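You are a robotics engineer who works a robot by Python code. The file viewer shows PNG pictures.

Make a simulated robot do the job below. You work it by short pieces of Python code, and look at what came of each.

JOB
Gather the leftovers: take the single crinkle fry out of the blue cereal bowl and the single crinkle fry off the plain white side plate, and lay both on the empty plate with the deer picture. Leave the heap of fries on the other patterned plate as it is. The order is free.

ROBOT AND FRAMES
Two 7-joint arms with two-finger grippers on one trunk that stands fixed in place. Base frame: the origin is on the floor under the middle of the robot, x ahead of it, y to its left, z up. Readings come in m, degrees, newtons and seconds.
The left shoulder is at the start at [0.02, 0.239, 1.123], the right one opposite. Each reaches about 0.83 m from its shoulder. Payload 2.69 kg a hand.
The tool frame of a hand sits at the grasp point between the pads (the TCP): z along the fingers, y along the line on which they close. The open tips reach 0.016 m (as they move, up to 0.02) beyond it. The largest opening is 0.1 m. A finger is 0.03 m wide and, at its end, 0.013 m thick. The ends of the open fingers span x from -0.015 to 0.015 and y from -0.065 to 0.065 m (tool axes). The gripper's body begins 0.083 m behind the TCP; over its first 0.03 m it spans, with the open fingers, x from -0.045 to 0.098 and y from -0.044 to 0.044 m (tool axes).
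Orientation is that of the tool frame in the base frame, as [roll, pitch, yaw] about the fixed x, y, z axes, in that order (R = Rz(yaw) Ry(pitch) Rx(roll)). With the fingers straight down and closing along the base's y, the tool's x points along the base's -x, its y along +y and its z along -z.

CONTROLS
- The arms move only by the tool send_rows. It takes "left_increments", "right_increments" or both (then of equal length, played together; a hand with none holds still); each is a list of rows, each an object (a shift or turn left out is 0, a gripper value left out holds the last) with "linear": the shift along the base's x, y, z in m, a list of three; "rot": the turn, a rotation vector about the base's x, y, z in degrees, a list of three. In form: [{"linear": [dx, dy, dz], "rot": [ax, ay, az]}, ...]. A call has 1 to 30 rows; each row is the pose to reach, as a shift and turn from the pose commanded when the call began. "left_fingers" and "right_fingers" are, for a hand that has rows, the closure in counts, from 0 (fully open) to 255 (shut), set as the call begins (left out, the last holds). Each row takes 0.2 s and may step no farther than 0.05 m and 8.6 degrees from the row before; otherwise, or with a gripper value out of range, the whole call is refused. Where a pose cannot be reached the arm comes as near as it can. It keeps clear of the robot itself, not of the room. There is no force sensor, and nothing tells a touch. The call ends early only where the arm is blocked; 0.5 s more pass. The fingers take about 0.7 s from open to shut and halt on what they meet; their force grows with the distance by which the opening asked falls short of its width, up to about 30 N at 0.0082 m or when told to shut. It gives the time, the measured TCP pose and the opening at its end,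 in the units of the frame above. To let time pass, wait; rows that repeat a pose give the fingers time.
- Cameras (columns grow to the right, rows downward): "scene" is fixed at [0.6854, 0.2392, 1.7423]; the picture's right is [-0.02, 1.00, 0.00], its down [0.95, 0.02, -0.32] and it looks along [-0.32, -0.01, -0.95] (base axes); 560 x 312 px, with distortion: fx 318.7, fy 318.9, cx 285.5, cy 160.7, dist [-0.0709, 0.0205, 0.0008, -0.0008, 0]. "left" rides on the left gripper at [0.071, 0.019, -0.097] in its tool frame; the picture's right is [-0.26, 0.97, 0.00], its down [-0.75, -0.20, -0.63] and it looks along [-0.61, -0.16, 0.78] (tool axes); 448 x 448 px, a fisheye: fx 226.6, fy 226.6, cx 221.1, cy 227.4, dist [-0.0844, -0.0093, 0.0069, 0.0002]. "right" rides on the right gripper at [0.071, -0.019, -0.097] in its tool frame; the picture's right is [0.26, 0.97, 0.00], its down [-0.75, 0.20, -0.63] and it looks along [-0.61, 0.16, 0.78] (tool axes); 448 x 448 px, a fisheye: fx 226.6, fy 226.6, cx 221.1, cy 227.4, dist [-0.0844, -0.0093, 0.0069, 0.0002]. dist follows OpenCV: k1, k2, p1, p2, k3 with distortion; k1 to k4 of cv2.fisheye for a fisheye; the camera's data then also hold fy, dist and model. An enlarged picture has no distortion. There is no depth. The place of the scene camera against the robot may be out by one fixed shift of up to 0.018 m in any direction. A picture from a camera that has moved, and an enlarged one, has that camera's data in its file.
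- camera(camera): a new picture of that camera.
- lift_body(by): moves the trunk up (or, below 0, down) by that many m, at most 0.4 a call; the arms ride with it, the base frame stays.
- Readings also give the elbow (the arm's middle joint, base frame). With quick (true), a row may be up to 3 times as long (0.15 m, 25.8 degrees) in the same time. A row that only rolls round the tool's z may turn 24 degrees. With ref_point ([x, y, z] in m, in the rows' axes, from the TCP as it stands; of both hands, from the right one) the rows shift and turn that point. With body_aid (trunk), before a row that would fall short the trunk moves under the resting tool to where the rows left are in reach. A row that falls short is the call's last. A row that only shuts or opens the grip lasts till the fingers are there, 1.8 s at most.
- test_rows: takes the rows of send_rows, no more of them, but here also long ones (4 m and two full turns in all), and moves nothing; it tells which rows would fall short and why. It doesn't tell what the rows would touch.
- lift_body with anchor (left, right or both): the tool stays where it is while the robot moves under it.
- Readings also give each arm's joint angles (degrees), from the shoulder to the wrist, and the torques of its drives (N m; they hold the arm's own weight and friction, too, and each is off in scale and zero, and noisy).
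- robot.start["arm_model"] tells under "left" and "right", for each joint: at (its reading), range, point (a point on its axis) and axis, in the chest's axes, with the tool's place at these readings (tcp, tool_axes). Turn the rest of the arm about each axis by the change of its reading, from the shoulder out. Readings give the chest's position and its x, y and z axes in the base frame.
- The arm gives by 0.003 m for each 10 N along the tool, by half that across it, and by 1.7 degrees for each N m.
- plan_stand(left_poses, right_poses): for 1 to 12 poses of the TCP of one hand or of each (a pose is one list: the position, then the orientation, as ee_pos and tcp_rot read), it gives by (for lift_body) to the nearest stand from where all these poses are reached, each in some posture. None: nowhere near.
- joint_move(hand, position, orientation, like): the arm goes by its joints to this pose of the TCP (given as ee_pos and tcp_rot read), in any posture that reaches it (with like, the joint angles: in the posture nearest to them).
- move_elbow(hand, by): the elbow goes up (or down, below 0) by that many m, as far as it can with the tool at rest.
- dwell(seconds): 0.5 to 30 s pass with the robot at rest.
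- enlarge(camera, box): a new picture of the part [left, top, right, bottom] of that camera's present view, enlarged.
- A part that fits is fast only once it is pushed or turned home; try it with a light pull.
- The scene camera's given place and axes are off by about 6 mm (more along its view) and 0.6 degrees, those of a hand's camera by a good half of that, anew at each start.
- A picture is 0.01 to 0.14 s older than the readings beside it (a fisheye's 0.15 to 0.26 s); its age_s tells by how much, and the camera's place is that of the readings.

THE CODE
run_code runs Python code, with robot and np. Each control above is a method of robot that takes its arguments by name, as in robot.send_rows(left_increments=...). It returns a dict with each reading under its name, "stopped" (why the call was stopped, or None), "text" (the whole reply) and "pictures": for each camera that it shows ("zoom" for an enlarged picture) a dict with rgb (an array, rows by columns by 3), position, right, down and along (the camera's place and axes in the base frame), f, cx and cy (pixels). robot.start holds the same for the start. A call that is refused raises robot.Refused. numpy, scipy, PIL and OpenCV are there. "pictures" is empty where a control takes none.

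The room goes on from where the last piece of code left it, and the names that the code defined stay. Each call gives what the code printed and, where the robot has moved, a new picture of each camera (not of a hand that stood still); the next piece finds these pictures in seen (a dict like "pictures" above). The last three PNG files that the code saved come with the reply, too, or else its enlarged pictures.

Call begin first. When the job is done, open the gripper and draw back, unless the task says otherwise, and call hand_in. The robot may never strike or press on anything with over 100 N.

Request:
begin()

```text
The code runs in /workdir/runs/start0.
time_s: 0.0
left_ee_pos: [0.3359, 0.3712, 1.1415]
left_tcp_rot: [-179.9, -1.0, -179.9]
left_width: 0.1003
left_joint angles: [171.9, -10.4, -34.4, 111.4, 14.2, -68.5, -38.9]
left_joint torques: [12.39, -0.96, -2.19, -5.25, -0.08, 0.05, 0.12]
left_elbow: [0.0911, 0.1977, 1.4359]
right_ee_pos: [0.3638, 0.0245, 1.1218]
right_tcp_rot: [-179.9, -0.1, -180.0]
right_width: 0.1001
right_joint angles: [129.3, 9.9, 82.9, 94.1, 127.6, 88.1, -98.9]
right_joint torques: [14.48, 3.6, 5.77, -3.11, 0.02, 0.17, 0.04]
right_elbow: [0.2723, -0.2612, 1.3256]
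trunk travel left (down, up): [-0.35, 0.34]
chest position: [0.0185, -0.0003, 1.1232]
chest axes: [[0.9999, 0.0003, -0.0172], [-0.0004, 1.0, 0.0], [0.0172, 0.0, 0.9999]]
at 0 s; pictures: scene, right, left
```

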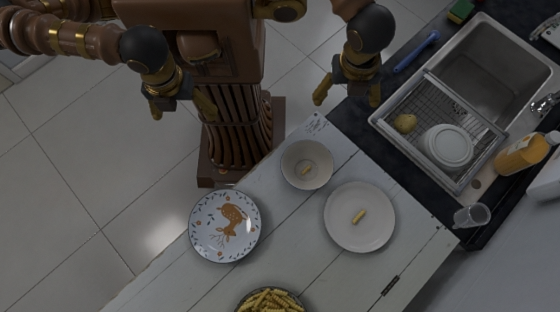

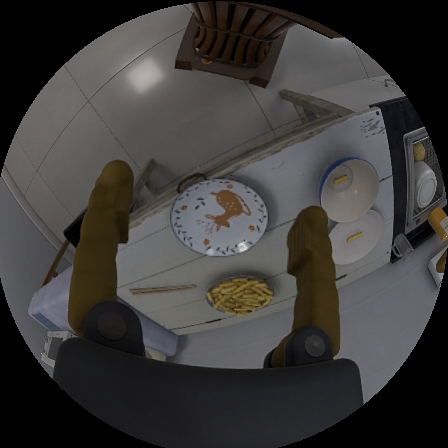

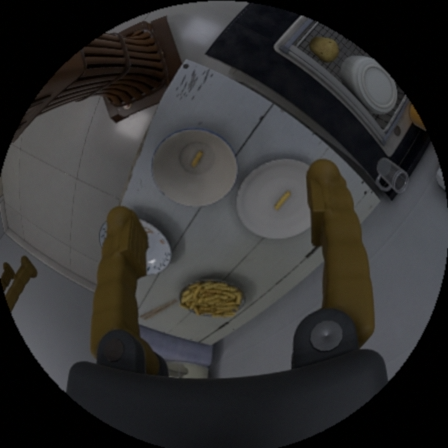

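```python
print(robot.start.keys())
for k,p in robot.start['pictures'].items():
    print(k,{a:(b if a!='rgb' else b.shape) for a,b in p.items()})
print(robot.start['arm_model'])
z1=robot.enlarge(camera='scene',box=[270,130,410,260])
z2=robot.enlarge(camera='left',box=[140,115,330,250])
z3=robot.enlarge(camera='right',box=[300,145,400,275])
for z in (z1,z2,z3):
    print({k:{a:(b if a!='rgb' else b.shape) for a,b in p.items()} for k,p in z['pictures'].items()})
```

```text
dict_keys(['stopped', 'text', 'time_s', 'left_ee_pos', 'left_tcp_rot', 'left_width', 'left_joint angles', 'left_joint torques', 'left_elbow', 'right_ee_pos', 'right_tcp_rot', 'right_width', 'right_joint angles', 'right_joint torques', 'right_elbow', 'trunk travel left (down, up)', 'chest position', 'chest axes', 'pictures', 'arm_model'])
scene {'position': array([0.6854, 0.2392, 1.7423]), 'right': array([-0.0217,  0.9998,  0.    ]), 'down': array([ 0.9462,  0.0206, -0.3229]), 'along': array([-0.3228, -0.007 , -0.9464]), 'f': 318.7, 'cx': 285.5, 'cy': 160.7, 'fy': 318.9, 'dist': array([-0.0709,  0.0205,  0.0008, -0.0008,  0.    ]), 'model': 'radial', 'age_s': 0.034, 'rgb': (312, 560, 3)}
right {'position': array([0.2937, 0.006 , 1.2207]), 'right': array([-0.2589,  0.9659, -0.0023]), 'down': array([0.7503, 0.2026, 0.6293]), 'along': array([ 0.6084,  0.1612, -0.7771]), 'f': 226.6, 'cx': 221.1, 'cy': 227.4, 'fy': 226.6, 'dist': array([-0.0844, -0.0093,  0.0069,  0.0002]), 'model': 'fisheye', 'age_s': 0.193, 'rgb': (448, 448, 3)}
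left {'position': array([0.268 , 0.3901, 1.2418]), 'right': array([ 0.2566,  0.9665, -0.0051]), 'down': array([ 0.7609, -0.1987,  0.6177]), 'along': array([ 0.596 , -0.1624, -0.7864]), 'f': 226.6, 'cx': 221.1, 'cy': 227.4, 'fy': 226.6, 'dist': array([-0.0844, -0.0093,  0.0069,  0.0002]), 'model': 'fisheye', 'age_s': 0.182, 'rgb': (448, 448, 3)}
{'left': {'at': [171.92, -10.36, -34.44, 111.39, 14.18, -68.45, -38.91], 'range': [[-66.0, 170.0], [-23.0, 147.0], [-147.0, 147.0], [2.0, 144.0], [-164.0, 164.0], [-115.0, 115.0], [-172.0, 172.0]], 'point': [[0.0006, 0.1698, 0.0004], [0.0006, 0.2388, 0.0004], [0.0124, 0.2214, 0.0949], [0.0644, 0.1972, 0.3151], [0.1462, 0.2539, 0.308], [0.2938, 0.372, 0.2358], [0.2947, 0.3719, 0.1808]], 'axis': [[0.0, -1.0, 0.0], [-0.9923, 0.0, 0.1235], [-0.1215, 0.1798, -0.9762], [-0.5429, 0.8112, 0.2171], [-0.7294, -0.5836, 0.3569], [0.6283, -0.7778, 0.0121], [-0.0162, 0.0024, 0.9999]], 'slides': [False, False, False, False, False, False, False], 'tcp': [0.2971, 0.3715, 0.0308], 'tool_axes': [[-0.9999, -0.0005, -0.0162], [-0.0005, 1.0, -0.0024], [0.0162, -0.0024, -0.9999]]}, 'right': {'at': [129.29, 9.87, 82.86, 94.11, 127.59, 88.06, -98.92], 'range': [[-66.0, 170.0], [-23.0, 147.0], [-147.0, 147.0], [2.0, 144.0], [-164.0, 164.0], [-115.0, 115.0], [-172.0, 172.0]], 'point': [[0.0006, -0.1698, 0.0004], [0.0006, -0.2388, 0.0004], [0.0734, -0.2554, 0.062], [0.2492, -0.2652, 0.2062], [0.2867, -0.1741, 0.2221], [0.3182, 0.0257, 0.2159], [0.32, 0.0256, 0.161]], 'axis': [[0.0, -1.0, 0.0], [0.6464, 0.0, -0.763], [0.7517, -0.1714, 0.6368], [-0.6252, 0.1224, 0.7708], [0.1557, 0.9873, -0.0305], [-0.9874, 0.1546, -0.0341], [0.0342, -0.0019, -0.9994]], 'slides': [False, False, False, False, False, False, False], 'tcp': [0.3252, 0.0253, 0.0111], 'tool_axes': [[-0.9994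, -0.0004, -0.0342], [-0.0004, 1.0, -0.0019], [0.0342, -0.0019, -0.9994]]}}
{'zoom': {'position': array([0.6854, 0.2392, 1.7423]), 'right': array([-0.0217,  0.9998,  0.    ]), 'down': array([ 0.9462,  0.0206, -0.3229]), 'along': array([-0.3228, -0.007 , -0.9464]), 'f': 752.8, 'cx': 148.6, 'cy': 73.4, 'age_s': 0.034, 'rgb': (312, 560, 3)}}
{'zoom': {'position': array([0.268 , 0.3901, 1.2418]), 'right': array([ 0.2566,  0.9665, -0.0051]), 'down': array([ 0.7609, -0.1987,  0.6177]), 'along': array([ 0.596 , -0.1624, -0.7864]), 'f': 428.5, 'cx': 184.2, 'cy': 336.0, 'age_s': 0.182, 'rgb': (448, 448, 3)}}
{'zoom': {'position': array([0.2937, 0.006 , 1.2207]), 'right': array([-0.2589,  0.9659, -0.0023]), 'down': array([0.7503, 0.2026, 0.6293]), 'along': array([ 0.6084,  0.1612, -0.7771]), 'f': 507.2, 'cx': -186.3, 'cy': 291.5, 'age_s': 0.193, 'rgb': (448, 448, 3)}}
at 0 s; pictures: 002_zoom.png, 003_zoom.png, 004_zoom.png
```

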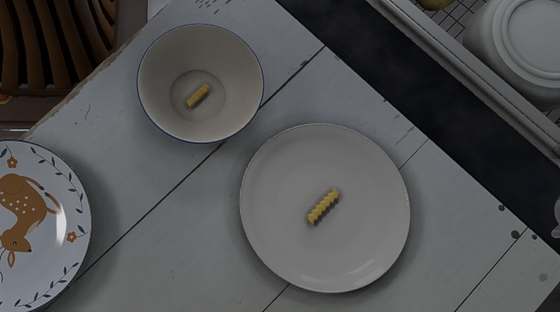

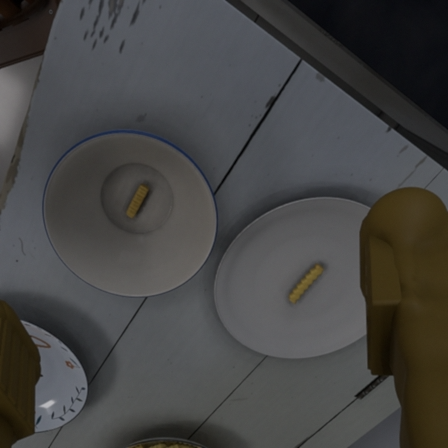

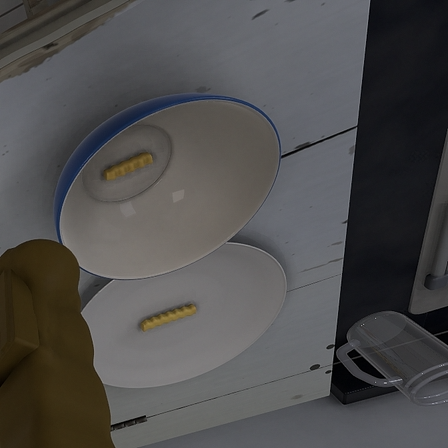

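```python
import cv2
from PIL import Image
def ray(p,u,v):
    if p.get('model')=='fisheye':
        K=np.array([[p['f'],0,p['cx']],[0,p['fy'],p['cy']],[0,0,1.]])
        x,y=cv2.fisheye.undistortPoints(np.array([[[u,v]]],float),K,np.array(p['dist'],float))[0,0]
    elif p.get('model')=='radial':
        K=np.array([[p['f'],0,p['cx']],[0,p['fy'],p['cy']],[0,0,1.]])
        x,y=cv2.undistortPoints(np.array([[[u,v]]],float),K,np.array(p['dist'],float))[0,0]
    else:
        x=(u-p['cx'])/p['f'];y=(v-p['cy'])/p['f']
    d=np.array(p['along'])+x*np.array(p['right'])+y*np.array(p['down'])
    return np.array(p['position']),d/np.linalg.norm(d)
def tri(obs):
    A=np.zeros((3,3));b=np.zeros(3);rs=[ray(*o) for o in obs]
    for o,d in rs:
        M=np.eye(3)-np.outer(d,d);A+=M;b+=M@o
    X=np.linalg.solve(A,b)
    return X.round(4),[round(float(np.linalg.norm(np.cross(X-o,d))),4) for o,d in rs]
def onz(p,u,v,z):
    o,d=ray(p,u,v);return o+d*(z-o[2])/d[2]
def proj(p,X):
    r=np.array(X)-p['position'];c=np.array([r@p['right'],r@p['down'],r@p['along']])
    if p.get('model')=='fisheye':
        th=np.arctan2(np.hypot(c[0],c[1]),c[2]);k=p['dist'];td=th*(1+k[0]*th**2+k[1]*th**4+k[2]*th**6+k[3]*th**8)
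        n=np.hypot(c[0],c[1]);return np.array([p['cx']+p['f']*td*c[0]/n,p['cy']+p['fy']*td*c[1]/n])
    if p.get('model')=='radial':
        K=np.array([[p['f'],0,p['cx']],[0,p['fy'],p['cy']],[0,0,1.]])
        return cv2.projectPoints(c.reshape(1,3),np.zeros(3),np.zeros(3),K,np.array(p['dist']))[0][0,0]
    return np.array([p['cx']+p['f']*c[0]/c[2],p['cy']+p['f']*c[1]/c[2]])
Z1,Z2,Z3=[z['pictures']['zoom'] for z in (z1,z2,z3)]
print('bowl fry')
print(tri([(Z1,188,104),(Z2,131,216),(Z3,106,174)]))
print(tri([(Z1,208,87),(Z2,144,187),(Z3,152,158)]))
print(tri([(Z2,137.5,201.5),(Z3,129,166)]))
print('plate fry')
print(tri([(Z1,310,221),(Z2,292,300),(Z3,142,326)]))
print(tri([(Z1,336,191),(Z2,321,266),(Z3,196,309)]))
print(tri([(Z2,306.5,283),(Z3,169,317.5)]))
print('table seam', tri([(Z1,325,46),(Z2,301,60),(Z3,357,127)]))
```

```text
bowl fry
(array([0.4156, 0.2883, 0.8311]), [0.0054, 0.0054, 0.0017])
(array([0.3921, 0.3122, 0.8344]), [0.0041, 0.0032, 0.0016])
(array([0.4047, 0.3038, 0.8302]), [0.0015, 0.0015])
plate fry
(array([0.5578, 0.4339, 0.829 ]), [0.0035, 0.0048, 0.002])
(array([0.5208, 0.4677, 0.8317]), [0.0044, 0.0051, 0.0013])
(array([0.5425, 0.4563, 0.8256]), [0.002, 0.002])
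table seam (array([0.3292, 0.4667, 0.8207]), [0.0043, 0.0048, 0.0008])
at 0 s; pictures: none, as the robot has not moved
```

```python
from scipy.optimize import least_squares
def fitrim(obs,x0):
    def res(x):
        r=[]
        for p,pts in obs:
            for u,v in pts:
                X=onz(p,u,v,x[2]);r.append(np.hypot(X[0]-x[0],X[1]-x[1])-x[3])
        return r
    s=least_squares(res,x0);return s.x.round(4),np.abs(s.fun).max().round(4)
print('bowl',fitrim([(Z1,[(200,24),(137,82),(264,85),(200,143)]),(Z2,[(122,131),(43,207),(217,220),(138,297)]),(Z3,[(205,96),(281,152),(125,280),(57,225)])],[.42,.3,.89,.07]))
print('bowl hand',fitrim([(Z2,[(122,131),(43,207),(217,220),(138,297)]),(Z3,[(205,96),(281,152),(125,280),(57,225)])],[.42,.3,.89,.07]))
print('plate',fitrim([(Z1,[(322,124),(240,203),(410,210),(330,293)]),(Z2,[(325,197),(214,290),(290,359)]),(Z3,[(287,285),(230,241),(130,388)])],[.55,.45,.84,.1]))
S=robot.start['pictures']
print('deer',fitrim([(S['scene'],[(225,190),(188,226),(261,227),(225,263)]),(S['right'],[(220,179),(171,217),(268,217),(220,256)])],[.55,.07,.84,.1]))
z4=robot.enlarge(camera='scene',box=[170,170,310,312])
z5=robot.enlarge(camera='right',box=[155,160,290,325])
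z6=robot.enlarge(camera='scene',box=[275,135,340,200])
```

```text
bowl (array([0.4038, 0.2997, 0.8875, 0.0752]), np.float64(0.0053))
bowl hand (array([0.4048, 0.3031, 0.8853, 0.0755]), np.float64(0.0011))
plate (array([0.5398, 0.4487, 0.8391, 0.1007]), np.float64(0.0049))
deer (array([0.5726, 0.0715, 0.8514, 0.101 ]), np.float64(0.0052))
at 0 s; pictures: 005_zoom.png, 006_zoom.png, 007_zoom.png
```

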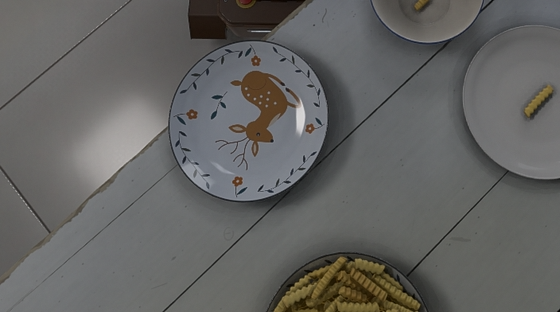

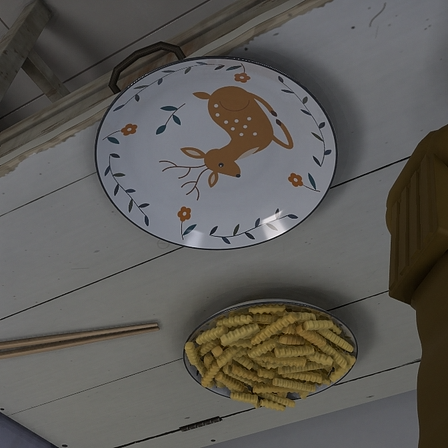

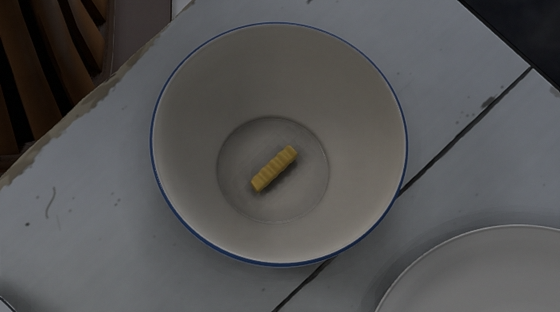

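```python
from scipy.spatial.transform import Rotation as Rot
def Rz(deg): return Rot.from_euler('z',deg,degrees=True)
R0=Rot.from_matrix(np.diag([-1.,1,-1]))
state={h:(np.array(robot.start[h+'_ee_pos']),Rot.from_euler('xyz',robot.start[h+'_tcp_rot'],degrees=True)) for h in('left','right')}
def mkrows(h,pos,R,step=0.03,rstep=6,hold=0):
    p0,Ra=state[h];dp=np.array(pos)-p0;rv=(R*Ra.inv()).as_rotvec(degrees=True)
    n=int(max(1,np.ceil(np.linalg.norm(dp)/step),np.ceil(np.linalg.norm(rv)/rstep)))
    rows=[{'linear':(dp*(i+1)/n).tolist(),'rot':(rv*(i+1)/n).tolist()} for i in range(n)]
    return rows+[rows[-1]]*hold
def show(r,h):
    print(h,'stopped',r['stopped'],'pos',r[h+'_ee_pos'],'rot',r[h+'_tcp_rot'],'w',r[h+'_width'],'\n  q',r[h+'_joint angles'],'tq',r[h+'_joint torques'],'elb',r[h+'_elbow'],'chest',r['chest position'])
def go(h,pos,R=None,fingers=None,step=0.03,rstep=6,hold=0,**kw):
    if R is None:R=state[h][1]
    a={h+'_increments':mkrows(h,pos,R,step,rstep,hold)}
    if fingers is not None:a[h+'_fingers']=fingers
    r=robot.send_rows(**a,**kw)
    if r['stopped']: 
        print(r['text']);state[h]=(np.array(r[h+'_ee_pos']),Rot.from_euler('xyz',r[h+'_tcp_rot'],degrees=True))
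    else: state[h]=(np.array(pos,float),R)
    show(r,h);return r
Rg=Rz(-43)*R0
p0,Ra=state['left']
def row(pos,R): return {'linear':(np.array(pos)-p0).tolist(),'rot':(R*Ra.inv()).as_rotvec(degrees=True).tolist()}
t=robot.test_rows(left_increments=[row([.54,.455,1.0],Rg),row([.54,.455,.84],Rg),row([.54,.455,1.0],Rg),row([.57,.09,1.0],Rg),row([.57,.09,.85],Rg),row([.57,.09,1.0],Rg),row([.405,.303,1.0],Rg),row([.405,.303,.84],Rg)])
print(t['text'])
```

```text
every row is in reach
at 0 s; pictures: scene
```

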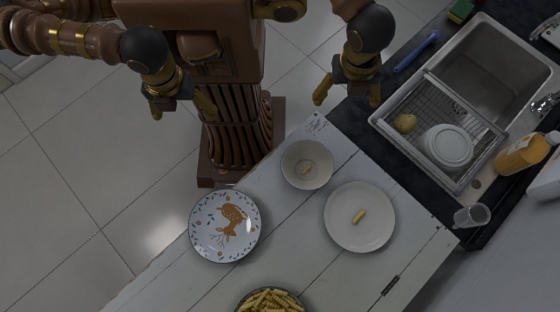

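```python
r=go('left',[.541,.455,.98],Rg,fingers=160)
A1=robot.enlarge(camera='left',box=[130,130,310,310])['pictures']['zoom']
```

```text
left stopped None pos [0.5414, 0.4526, 0.9828] rot [-179.7, 0.1, 137.0] w 0.0373 
  q [132.0, 16.2, -17.7, 67.4, 3.7, -62.0, -68.4] tq [11.94, -3.98, -0.87, -5.09, -0.07, 0.0, 0.11] elb [0.2677, 0.337, 1.3069] chest [0.0185, -0.0002, 1.1232]
at 3 s; pictures: scene, left, 011_zoom.png
```

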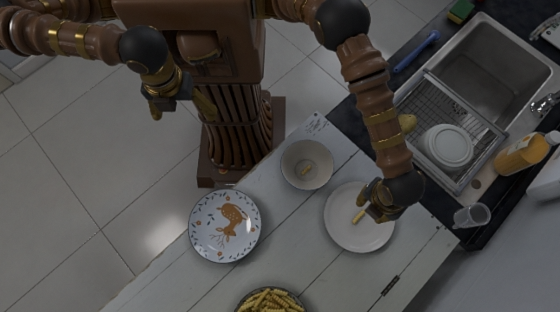

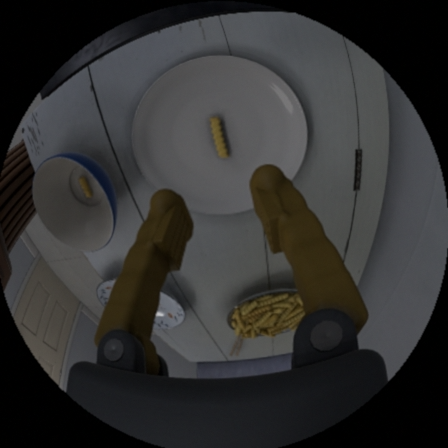

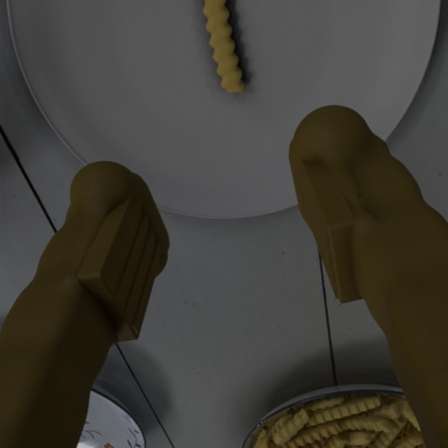

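```python
A1=robot.enlarge(camera='left',box=[180,98,260,178])['pictures']['zoom']
A1b=robot.enlarge(camera='left',box=[50,150,130,230])['pictures']['zoom']
r=go('left',[.541,.455,.90],Rg)
pl=robot.camera(camera='left')['pictures']['left']
c=proj(pl,[.5425,.456,.826]);print(c)
A2=robot.enlarge(camera='left',box=[int(c[0]-50),int(c[1]-50),int(c[0]+50),int(c[1]+50)])['pictures']['zoom']
```

```text
left stopped None pos [0.5388, 0.4504, 0.9006] rot [-179.6, 0.1, 137.0] w 0.0373 
  q [123.6, 16.9, -16.5, 69.1, 6.6, -52.6, -70.0] tq [11.9, -2.81, -1.01, -4.72, -0.06, 0.22, 0.14] elb [0.291, 0.3436, 1.2695] chest [0.0202, -0.0012, 1.1234]
[227.58225552 162.52673724]
at 4 s; pictures: scene, left, 013_zoom.png, 014_zoom.png, 017_zoom.png
```

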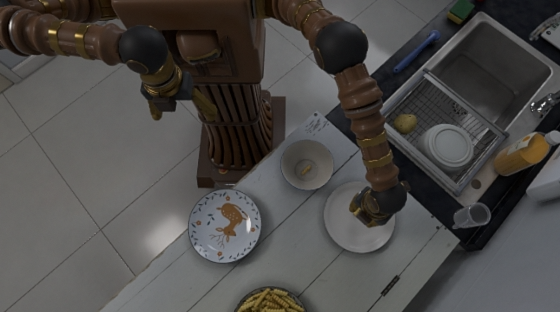

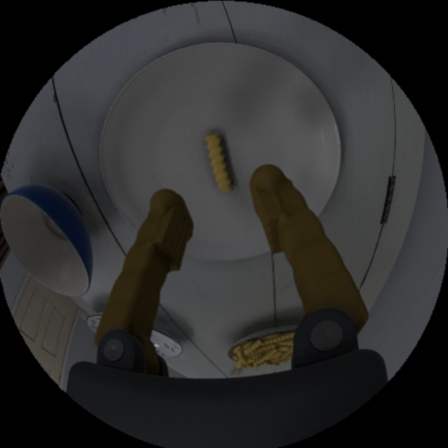

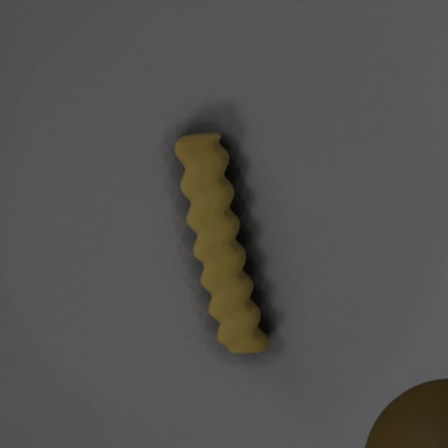

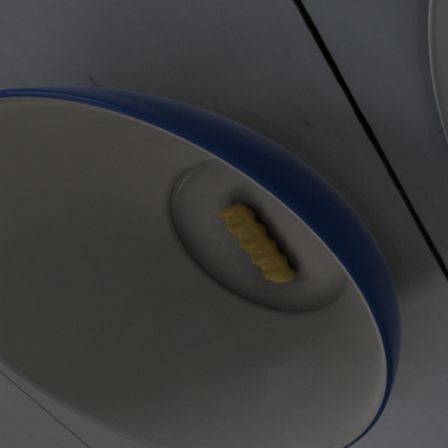

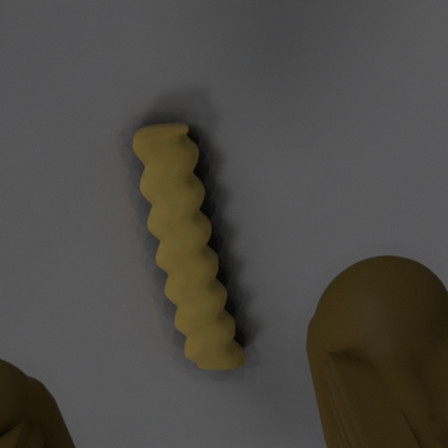

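```python
r=robot.dwell(seconds=0.5);show(r,'left')
def zoomat(cam,X,half=45):
    p=robot.camera(camera=cam)['pictures'][cam];c=proj(p,X)
    return robot.enlarge(camera=cam,box=[int(c[0]-half),int(c[1]-half),int(c[0]+half),int(c[1]+half)])['pictures']['zoom']
Fp=[.541,.451,.826]
A2=zoomat('left',Fp)
r=go('left',[.541+.04,.455+.0,.90],Rg,hold=2)
A3=zoomat('left',Fp)
r=go('left',[.541-.03,.455-.03,.93],Rg,hold=2)
A4=zoomat('left',Fp)
for a in (A1,A2,A3,A4):print({k:v for k,v in a.items() if k!='rgb'})
```

```text
left stopped None pos [0.5389, 0.4505, 0.9006] rot [-179.6, 0.1, 137.0] w 0.0373 
  q [123.7, 16.9, -16.5, 69.1, 6.6, -52.5, -69.9] tq [12.46, -3.09, -1.21, -4.83, -0.06, 0.1, 0.12] elb [0.2909, 0.3387, 1.2711] chest [0.0204, -0.0011, 1.1234]
left stopped None pos [0.5766, 0.4537, 0.9022] rot [-179.5, -0.1, 137.0] w 0.0373 
  q [115.6, 17.2, -14.4, 52.8, 7.1, -61.4, -68.0] tq [13.22, -1.64, -1.08, -5.1, -0.03, 0.25, 0.1] elb [0.3058, 0.3417, 1.2279] chest [0.0204, -0.0011, 1.1234]
left stopped None pos [0.5111, 0.425, 0.9276] rot [-179.7, 0.0, 137.1] w 0.0373 
  q [132.7, 14.0, -17.2, 81.9, 5.3, -48.8, -68.2] tq [11.43, -3.27, -1.18, -5.02, -0.1, 0.03, 0.12] elb [0.2666, 0.3229, 1.3142] chest [0.0207, -0.001, 1.1234]
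{'position': array([0.5009, 0.516 , 1.0802]), 'right': array([ 0.8472,  0.5313, -0.0041]), 'down': array([ 0.4144, -0.6557,  0.6311]), 'along': array([ 0.3325, -0.5363, -0.7757]), 'f': 979.0, 'cx': 229.8, 'cy': 665.9, 'age_s': 0.18}
{'position': array([0.5003, 0.5149, 0.9989]), 'right': array([ 0.8472,  0.5314, -0.0039]), 'down': array([ 0.4136, -0.6548,  0.6327]), 'along': array([ 0.3336, -0.5375, -0.7745]), 'f': 979.0, 'cx': 219.2, 'cy': 519.0, 'age_s': 0.191}
{'position': array([0.5402, 0.5155, 0.9992]), 'right': array([ 0.8478,  0.5302, -0.0086]), 'down': array([ 0.4164, -0.6556,  0.6299]), 'along': array([ 0.3283, -0.5377, -0.7766]), 'f': 820.0, 'cx': 408.6, 'cy': 588.6, 'age_s': 0.186}
{'position': array([0.4707, 0.488 , 1.0259]), 'right': array([ 0.8475,  0.5307, -0.0055]), 'down': array([ 0.4152, -0.6565,  0.6298]), 'along': array([ 0.3307, -0.536 , -0.7768]), 'f': 841.7, 'cx': 24.0, 'cy': 569.2, 'age_s': 0.191}
at 7 s; pictures: scene, left, 021_zoom.png, 024_zoom.png, 027_zoom.png
```

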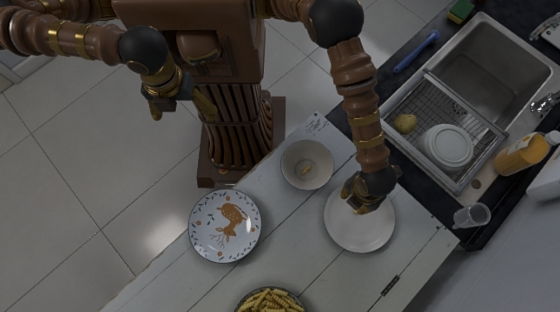

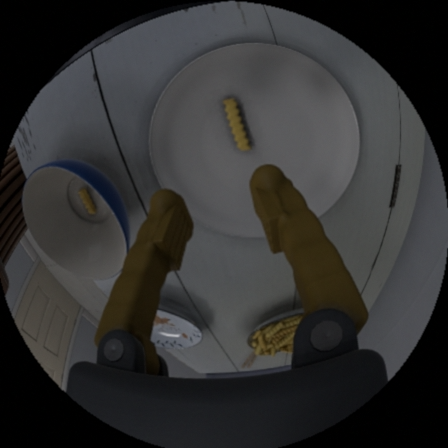

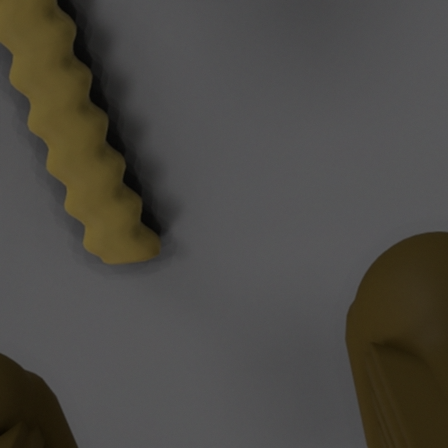

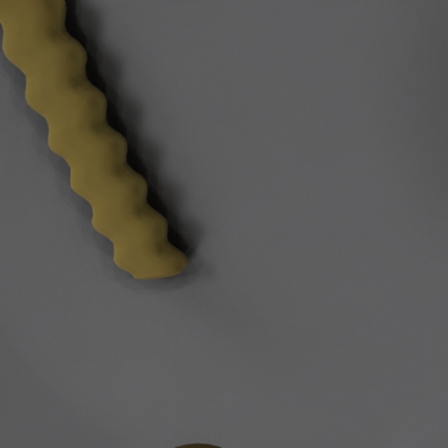

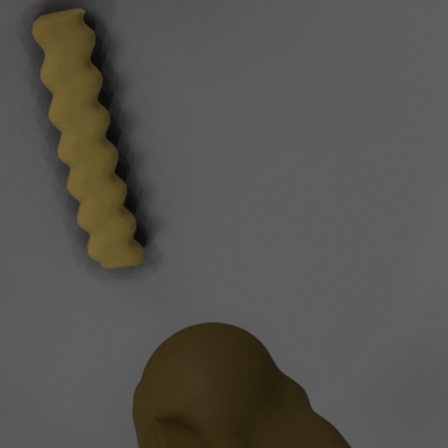

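```python
print(tri([(A1,268,343),(A2,160,247),(A3,187,263),(A4,145,256)]))
print(tri([(A1,229,350),(A2,102,261),(A3,133,276),(A4,101,265)]))
print(tri([(A1,220,135),(A4,84,12)]))
print(tri([(A1,176,146),(A4,33,28)]))
def ymask(p):
    a=p['rgb'].astype(float);return ((a[...,0]-a[...,2])>30)&(a[...,0]>1.4*a[...,2])
for z in(.82,.825,.83,.835):
    print(z,[onz(a,u,v,z)[:2].round(4) for a,u,v in [(A1,245,347),(A2,128,258),(A3,156,272),(A4,120,262),(Z2,292,300),(Z3,142,326)]], onz(A1,199,140,z)[:2].round(4))
# tips in tool frame
pl=seen['left'];P,R=state['left']
Pc=np.array(pl['position'])-R.apply([.071,.019,-.097])
for q in ([0,0,0],[0,.0187,0],[0,-.0187,0],[0,.025,.02],[0,-.025,.02],[0,0,.02]):
    print(q,proj(pl,Pc+R.apply(q)).round(1))
zz=robot.enlarge(camera='right',box=[300,170,420,290])
```

```text
(array([0.5335, 0.4512, 0.8501]), [0.0208, 0.0072, 0.0041, 0.0106])
(array([0.5261, 0.4458, 0.8538]), [0.0205, 0.0071, 0.0036, 0.0109])
(array([0.5062, 0.4764, 0.8331]), [0.0167, 0.0167])
(array([0.4981, 0.4714, 0.8491]), [0.0165, 0.0165])
0.82 [array([0.5568, 0.4326]), array([0.5277, 0.4366]), array([0.5237, 0.4366]), array([0.5271, 0.4398]), array([0.5677, 0.4391]), array([0.5616, 0.4418])] [0.5203 0.4691]
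0.825 [array([0.5557, 0.4342]), array([0.5269, 0.4388]), array([0.5242, 0.4388]), array([0.5257, 0.441 ]), array([0.5642, 0.4385]), array([0.5582, 0.4363])] [0.52 0.47]
0.83 [array([0.5546, 0.4358]), array([0.5262, 0.441 ]), array([0.5246, 0.441 ]), array([0.5243, 0.4421]), array([0.5606, 0.4379]), array([0.5549, 0.4309])] [0.5196 0.4709]
0.835 [array([0.5535, 0.4374]), array([0.5254, 0.4432]), array([0.5251, 0.4432]), array([0.523 , 0.4433]), array([0.5571, 0.4373]), array([0.5515, 0.4255])] [0.5192 0.4718]
[0, 0, 0] [222. 220.]
[0, 0.0187, 0] [256.2 212.9]
[0, -0.0187, 0] [189.4 226.8]
[0, 0.025, 0.02] [262.2 191.6]
[0, -0.025, 0.02] [183.9 209. ]
[0, 0, 0.02] [222.1 200.2]
at 7 s; pictures: 029_zoom.png
```

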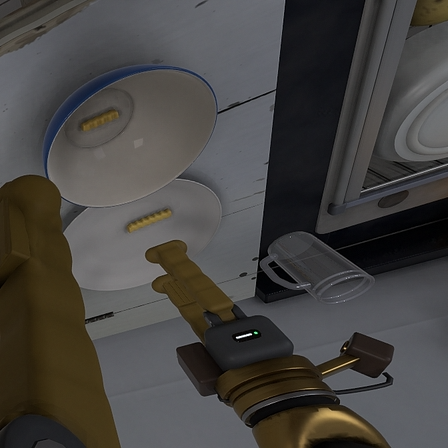

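```python
Z7=zz['pictures']['zoom']
print({k:v for k,v in Z7.items() if k!='rgb'})
print('before',onz(Z3,142,326,.83),onz(Z3,196,309,.83))
print('now',onz(Z7,128,228,.83),onz(Z7,171,212,.83))
print('bowl fry before',onz(Z3,129,166,.83),'now',onz(Z7,100,121,.83))
r=go('left',[.50,.42,1.02],Rg,hold=1)
z3b=robot.enlarge(camera='right',box=[300,145,400,275])
z1b=robot.enlarge(camera='scene',box=[270,130,410,260])
A5=zoomat('left',Fp,70)
```

```text
{'position': array([0.2937, 0.0046, 1.219 ]), 'right': array([-0.26  ,  0.9656, -0.0027]), 'down': array([0.7507, 0.2038, 0.6284]), 'along': array([ 0.6073,  0.1614, -0.7779]), 'f': 389.9, 'cx': -143.3, 'cy': 215.0, 'age_s': 0.169}
before [0.55487444 0.43089869 0.83      ] [0.52031261 0.46848696 0.83      ]
now [0.52511134 0.43525232 0.83      ] [0.48794281 0.46957232 0.83      ]
bowl fry before [0.40318618 0.30355744 0.83      ] now [0.40402816 0.3032409  0.83      ]
left stopped None pos [0.4987, 0.4204, 1.0228] rot [-179.6, -0.1, 137.0] w 0.0373 
  q [143.2, 10.8, -20.2, 82.0, 5.0, -59.6, -68.0] tq [10.75, -2.75, -1.0, -5.16, -0.1, 0.24, 0.07] elb [0.2322, 0.3078, 1.3581] chest [0.0202, 0.0004, 1.1223]
at 9 s; pictures: scene, left, 031_zoom.png, 032_zoom.png, 034_zoom.png
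```

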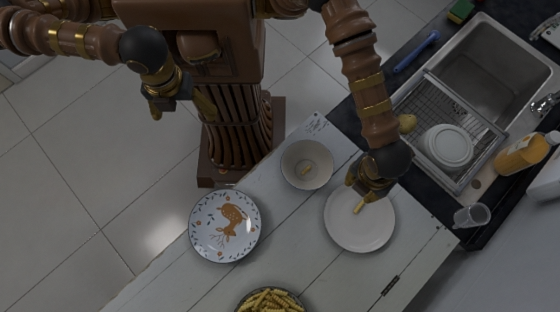

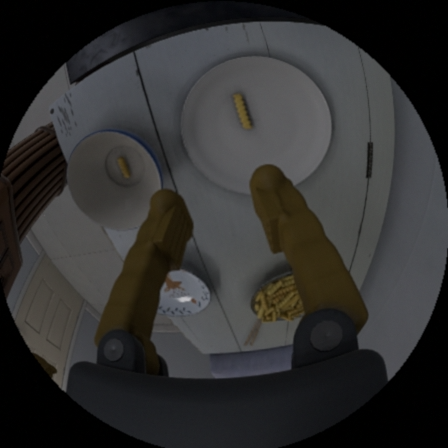

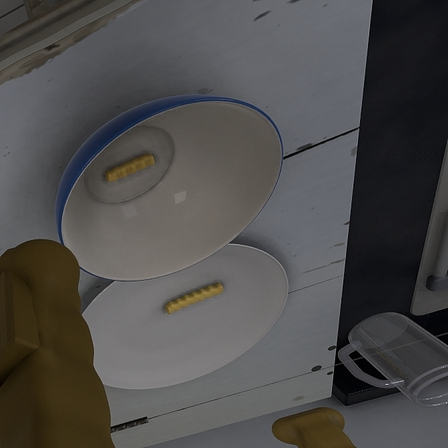

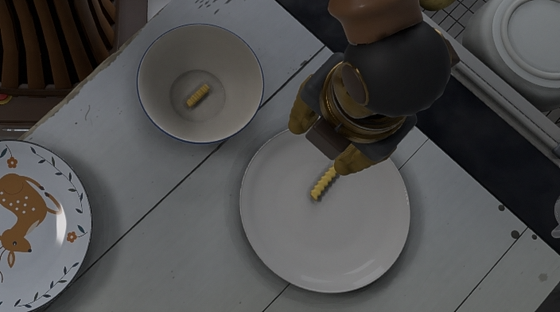

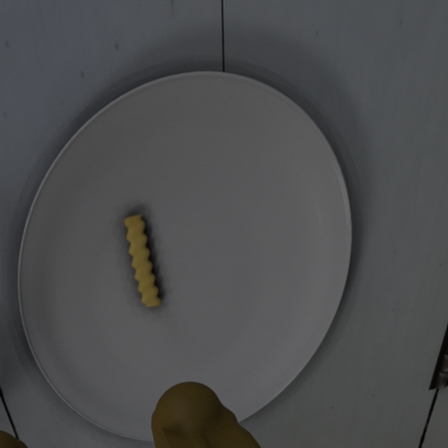

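```python
Z3b=z3b['pictures']['zoom']
print(tri([(A2,160,247),(A3,187,263),(A4,145,256),(A5,160,302)]))
print(tri([(A2,102,261),(A3,133,276),(A4,101,265),(A5,147,306)]))
print(tri([(A4,84,12),(A5,141,216)]))
print(tri([(A4,33,28),(A5,125,221)]))
print('near end',tri([(A2,128,250),(A3,154,266),(A4,119,257),(A5,152,303),(Z3b,168,308)]))
print('far end',tri([(A4,60,20),(A5,133,219),(Z3b,222,287)]))
def cen(p,box):
    m=ymask(p);l,t,r_,b=box;ys,xs=np.nonzero(m[t:b,l:r_]);return xs.mean()+l,ys.mean()+t
c4=cen(A4,(0,0,200,300));c5=cen(A5,(100,200,200,330));c3=cen(Z3b,(150,270,240,330));print(c4,c5,c3)
print('centre',tri([(A4,*c4),(A5,*c5),(Z3b,*c3)]))
print('plate rim',fitrim([(A5,[(205,72),(352,228),(19,272),(260,411),(120,95),(310,120),(60,395)]),(Z3b,[(288,286),(235,243),(130,390),(240,352)])],[.55,.45,.84,.1]))
print('seam',tri([(Z2,301,60),(Z3,357,127)]))
```

```text
(array([0.5293, 0.4457, 0.8289]), [0.0009, 0.0002, 0.0006, 0.0003])
(array([0.5214, 0.4399, 0.8339]), [0.0005, 0.0003, 0.0013, 0.0008])
(array([0.4919, 0.4767, 0.8168]), [0.0009, 0.0009])
(array([0.483 , 0.4707, 0.8416]), [0.001, 0.001])
near end (array([0.5252, 0.4413, 0.8269]), [0.0007, 0.0017, 0.0012, 0.0009, 0.0017])
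far end (array([0.4882, 0.4732, 0.8268]), [0.0015, 0.0004, 0.0012])
(np.float64(85.31859627614742), np.float64(137.6963451076546)) (np.float64(140.9556585043018), np.float64(260.3236267372601)) (np.float64(193.35499207606972), np.float64(297.5309033280507))
centre (array([0.5059, 0.4579, 0.8248]), [0.0024, 0.0007, 0.0032])
plate rim (array([0.5403, 0.4525, 0.8325, 0.1031]), np.float64(0.0029))
seam (array([0.3306, 0.4725, 0.8148]), [0.0007, 0.0007])
at 9 s; pictures: none, as the robot has not moved
```

```python
Rg=Rz(-41)*R0
r=go('left',[.5067,.457,.90],Rg)
r=go('left',[.5067,.457,.868],Rg,step=.02,hold=1)
B1=robot.enlarge(camera='left',box=[150,110,300,260])['pictures']['zoom']
B1r=zoomat('right',[.5067,.457,.84],25)
print({k:v for k,v in B1.items() if k!='rgb'})
print({k:v for k,v in B1r.items() if k!='rgb'})
```

```text
left stopped None pos [0.5041, 0.4584, 0.9021] rot [-179.9, 0.1, 138.8] w 0.0373 
  q [129.4, 18.1, -18.1, 79.5, 4.9, -47.0, -69.7] tq [11.58, -3.09, -0.91, -4.41, -0.04, 0.24, 0.12] elb [0.2728, 0.3462, 1.2943] chest [0.02, 0.0001, 1.1224]
left stopped None pos [0.5062, 0.4584, 0.8697] rot [-180.0, 0.1, 138.8] w 0.0373 
  q [125.2, 19.1, -16.5, 78.6, 5.1, -43.7, -69.7] tq [11.36, -2.69, -0.9, -4.56, -0.05, 0.18, 0.15] elb [0.2863, 0.3535, 1.2751] chest [0.0202, 0.0004, 1.1223]
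{'position': array([0.4632, 0.5188, 0.9659]), 'right': array([ 0.8304,  0.5571, -0.0018]), 'down': array([ 0.4329, -0.6432,  0.6316]), 'along': array([ 0.3507, -0.5252, -0.7753]), 'f': 561.5, 'cx': 210.6, 'cy': 357.2, 'age_s': 0.18}
{'position': array([0.2933, 0.0044, 1.2192]), 'right': array([-0.26  ,  0.9656, -0.0024]), 'down': array([0.7502, 0.2035, 0.6291]), 'along': array([ 0.6079,  0.1618, -0.7773]), 'f': 1086.6, 'cx': -635.4, 'cy': 193.6, 'age_s': 0.191}
at 12 s; pictures: scene, left, 038_zoom.png, 040_zoom.png
```

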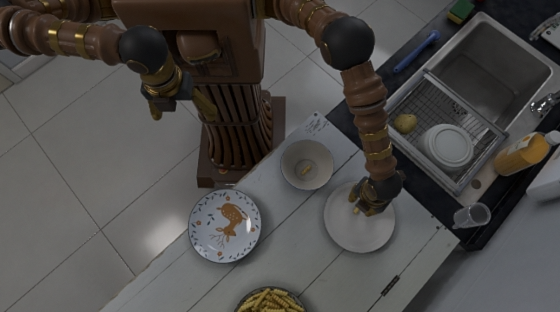

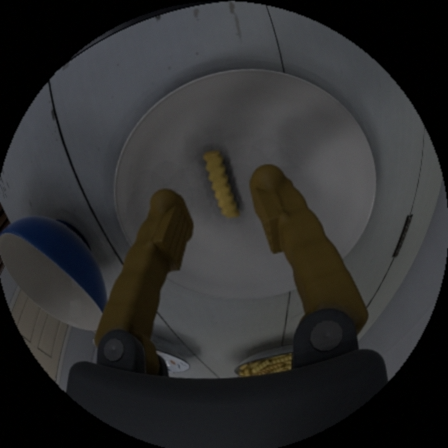

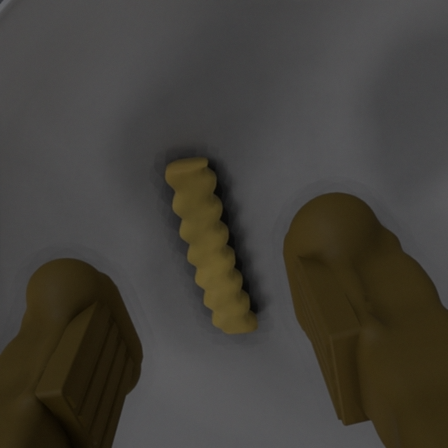

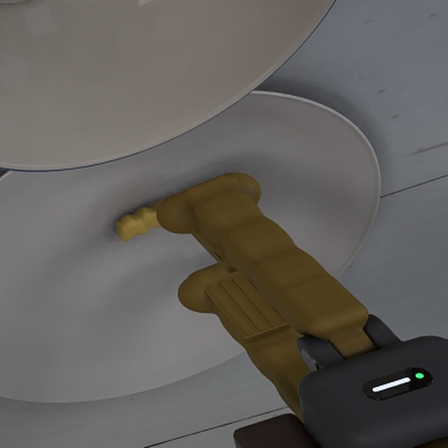

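```python
P,R=state['left']
Pc=np.array(B1['position'])-R.apply([.071,.019,-.097]);print('tcp by cam',Pc)
k=tri([(B1,65,297),(B1r,242,191)]);print('knob',k,R.inv().apply(k[0]-Pc))
print(tri([(A2,160,247),(A3,187,263),(A4,145,256),(A5,160,302),(B1,257,322)]))
print(tri([(A2,102,261),(A3,133,276),(A4,101,265),(A5,147,306),(B1,224,332)]))
print(tri([(A4,84,12),(A5,141,216),(B1,207,160)]))
print(tri([(A4,33,28),(A5,125,221),(B1,166,172)]))
print(tri([(B1,234,322),(B1r,123,228)]))
for z in (.826,.83):
    a=onz(B1,188,168,z);b=onz(B1,235,325,z);print(a,b,R.inv().apply((a+b)/2-Pc),np.degrees(np.arctan2(*(a-b)[[1,0]])))
for u,v in[(65,297),(334,240)]:
    print(R.inv().apply(onz(B1,u,v,Pc[2]-.011)-Pc))
```

```text
tcp by cam [0.50431926 0.45788033 0.8689    ]
knob (array([0.4758, 0.4408, 0.8571]), [0.0012, 0.0012]) [ 0.01031806 -0.031601    0.0118    ]
(array([0.5292, 0.4457, 0.8291]), [0.001, 0.0, 0.0007, 0.0002, 0.0005])
(array([0.5213, 0.4397, 0.8337]), [0.0006, 0.0003, 0.0013, 0.0009, 0.0005])
(array([0.4905, 0.477 , 0.8275]), [0.0007, 0.0011, 0.0005])
(array([0.4834, 0.47  , 0.8312]), [0.0007, 0.0014, 0.0007])
(array([0.5252, 0.4397, 0.8266]), [0.0008, 0.0008])
[0.48747024 0.471948   0.826     ] [0.52559316 0.43879929 0.826     ] [-0.00331428 -0.00044032  0.0429    ] 138.99233525382124
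[0.48677631 0.47328758 0.83      ] [0.52380922 0.44108666 0.83      ] [-0.0011895   0.00011551  0.0389    ] 138.99233525382115
[ 0.01187792 -0.03163088  0.011     ]
[0.01026297 0.02945786 0.011     ]
at 12 s; pictures: none, as the robot has not moved
```

```python
r=go('left',[.5075,.4565,.852],Rg,step=.01,fingers=185,hold=1)
r=go('left',[.5075,.4565,.844],Rg,step=.005,hold=1)
B2=robot.enlarge(camera='left',box=[160,140,290,270])['pictures']['zoom']
B2r=zoomat('right',[.5067,.457,.83],20)
Pc=np.array(B2['position'])-R.apply([.071,.019,-.097]);print('tcp by cam',Pc)
```

```text
left stopped None pos [0.5058, 0.4563, 0.854] rot [-179.9, 0.1, 138.8] w 0.0271 
  q [123.0, 19.5, -15.7, 77.8, 5.3, -42.5, -69.7] tq [11.22, -2.47, -0.5, -4.54, -0.05, 0.22, 0.13] elb [0.2887, 0.3533, 1.2614] chest [0.0202, 0.0004, 1.1223]
left stopped None pos [0.5065, 0.4561, 0.8462] rot [-179.9, 0.1, 138.8] w 0.0267 
  q [122.1, 19.8, -15.4, 77.7, 5.3, -41.7, -69.8] tq [11.03, -2.6, -0.47, -4.13, -0.04, 0.48, 0.12] elb [0.2901, 0.3543, 1.2584] chest [0.0201, 0.0003, 1.1224]
tcp by cam [0.50541926 0.45758033 0.8467    ]
at 14 s; pictures: scene, left, 044_zoom.png, 046_zoom.png
```

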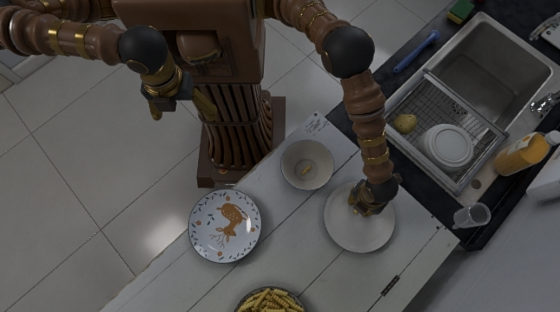

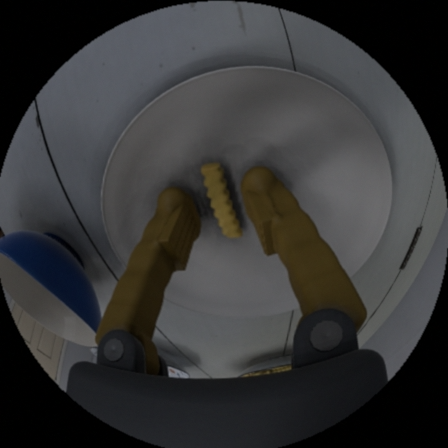

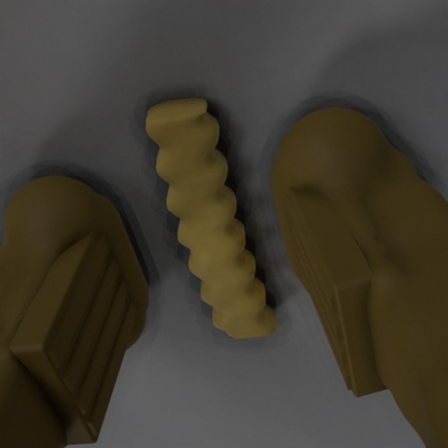

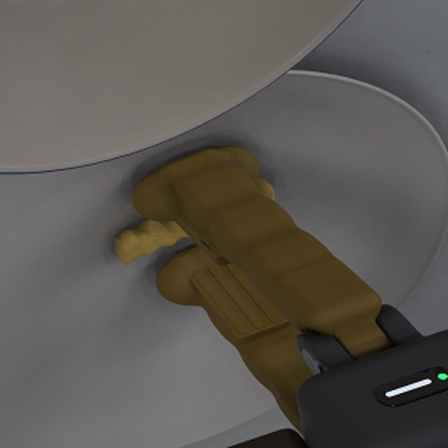

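```python
r=go('left',[.5078,.4562,.8415],Rg,step=.005,hold=1)
r=go('left',[.5078,.4562,.8415],Rg,fingers=238,hold=4)
B3=robot.enlarge(camera='left',box=[160,140,290,270])['pictures']['zoom']
B3r=zoomat('right',[.5067,.457,.83],20)
Pc=np.array(B3['position'])-R.apply([.071,.019,-.097]);print('tcp by cam',Pc)
```

```text
left stopped None pos [0.5066, 0.4562, 0.8461] rot [-180.0, 0.1, 138.8] w 0.0267 
  q [121.9, 19.8, -15.4, 77.5, 5.3, -41.7, -69.7] tq [9.52, -3.0, 0.12, -4.19, 0.1, 0.67, 0.16] elb [0.289, 0.3555, 1.2573] chest [0.0187, -0.0009, 1.1236]
left stopped None pos [0.5051, 0.4561, 0.8434] rot [-179.9, 0.0, 138.8] w 0.0103 
  q [121.7, 19.7, -15.3, 77.3, 5.3, -41.8, -69.7] tq [10.31, -2.81, -0.46, -3.63, 0.0, 0.19, 0.11] elb [0.2903, 0.3557, 1.2575] chest [0.0192, -0.0006, 1.1226]
tcp by cam [0.50641926 0.45718033 0.8449    ]
at 16 s; pictures: scene, left, 050_zoom.png, 052_zoom.png
```

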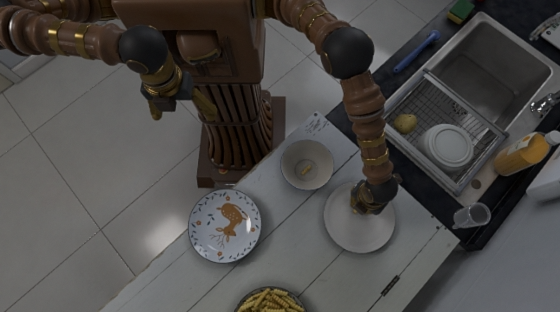

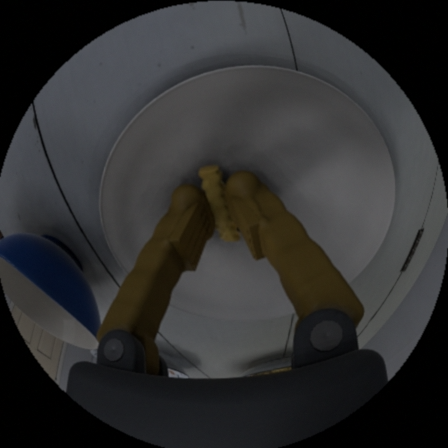

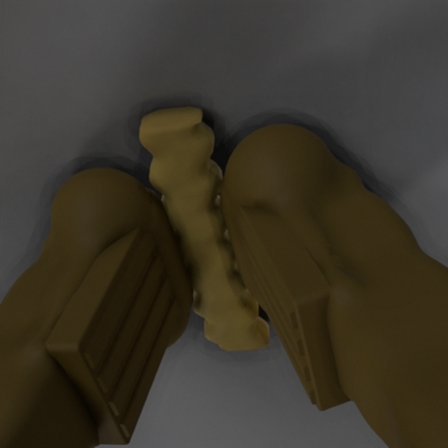

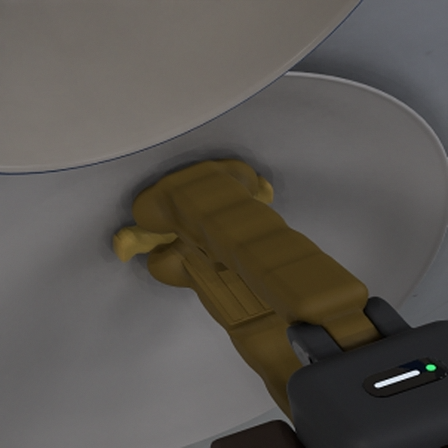

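```python
r=go('left',[.5078,.4562,.87],Rg,step=.008)
r=go('left',[.5078,.4562,.95],Rg,step=.02,hold=1)
B4=robot.enlarge(camera='left',box=[160,140,290,270])['pictures']['zoom']
B4r=zoomat('right',[.5067,.457,.935],25)
D0=robot.enlarge(camera='right',box=[160,165,280,270])['pictures']['zoom']
```

```text
left stopped None pos [0.5053, 0.4561, 0.8718] rot [-179.8, 0.0, 138.8] w 0.0101 
  q [125.2, 18.1, -17.5, 78.7, 6.9, -44.2, -70.7] tq [11.6, -3.41, -1.19, -4.73, -0.17, 0.01, 0.14] elb [0.287, 0.3454, 1.2782] chest [0.0208, -0.0, 1.1233]
left stopped None pos [0.5082, 0.4583, 0.9525] rot [-179.9, 0.0, 138.8] w 0.0101 
  q [134.1, 16.4, -20.0, 78.0, 4.9, -53.4, -69.5] tq [10.87, -4.2, -0.89, -5.09, -0.1, -0.03, 0.14] elb [0.2572, 0.3397, 1.3148] chest [0.0208, -0.0, 1.1233]
at 19 s; pictures: scene, left, 056_zoom.png, 058_zoom.png, 059_zoom.png
```

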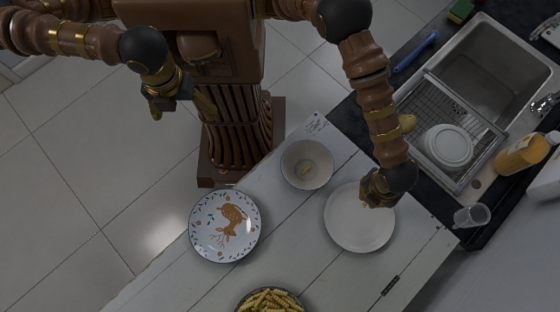

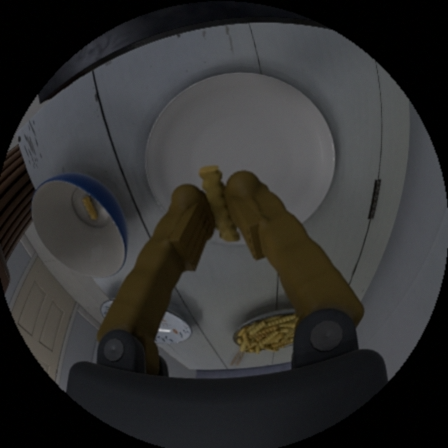

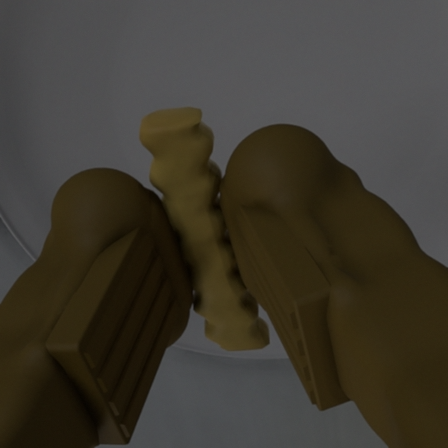

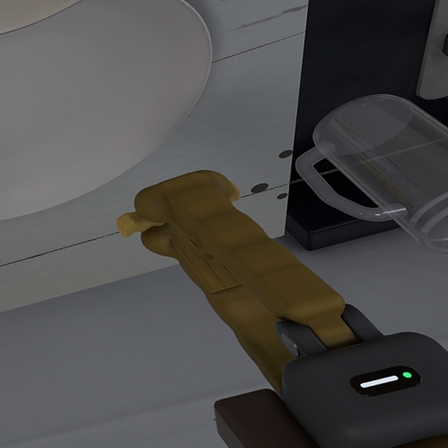

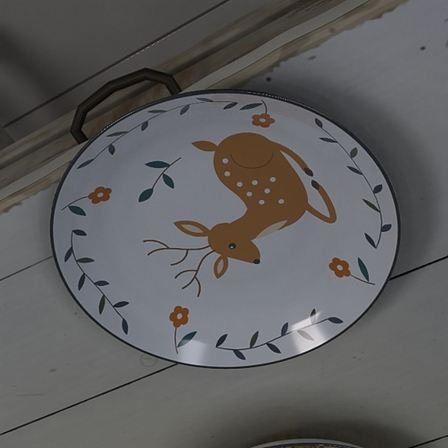

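```python
r=go('right',[.36,-.14,1.12])
r=go('left',[.56,.30,.97],Rg,step=.03)
r=go('left',[.58,.09,.95],Rg,step=.03,hold=1)
D1=zoomat('left',[.572,.072,.83],85)
D2=zoomat('right',[.572,.072,.83],55)
for a in (D1,D2):print({k:v for k,v in a.items() if k!='rgb'})
```

```text
right stopped None pos [0.359, -0.1403, 1.1202] rot [-179.8, -0.1, -180.0] w 0.1001 
  q [131.2, 38.5, 80.7, 113.2, 124.9, 93.2, -107.0] tq [13.51, -1.66, 6.36, -2.99, 0.11, 0.18, 0.1] elb [0.2267, -0.4185, 1.2986] chest [0.0207, -0.0, 1.1233]
left stopped None pos [0.5607, 0.3001, 0.9711] rot [-179.9, -0.2, 138.9] w 0.0101 
  q [132.0, -0.6, -12.3, 75.0, 11.4, -57.5, -55.1] tq [11.85, -0.13, -0.97, -5.26, -0.02, 0.05, 0.1] elb [0.277, 0.24, 1.3178] chest [0.0202, 0.0007, 1.1235]
left stopped None pos [0.5792, 0.0903, 0.9515] rot [-179.9, -0.1, 138.9] w 0.0101 
  q [125.7, -15.8, 3.5, 62.3, 7.0, -61.5, -29.5] tq [12.37, 4.1, -1.45, -5.37, -0.1, -0.02, 0.07] elb [0.2868, 0.1493, 1.2816] chest [0.0202, -0.0001, 1.1226]
{'position': array([0.5378, 0.1516, 1.0487]), 'right': array([ 0.8293,  0.5588, -0.0031]), 'down': array([ 0.4366, -0.6445,  0.6278]), 'along': array([ 0.3489, -0.522 , -0.7783]), 'f': 419.1, 'cx': 271.3, 'cy': 416.3, 'age_s': 0.189}
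{'position': array([ 0.2881, -0.1593,  1.2177]), 'right': array([-0.2589,  0.9659, -0.0026]), 'down': array([0.7519, 0.2032, 0.6272]), 'along': array([ 0.6064,  0.1605, -0.7787]), 'f': 769.7, 'cx': -30.6, 'cy': 195.6, 'age_s': 0.2}
at 25 s; pictures: scene, right, left, 065_zoom.png, 067_zoom.png
```

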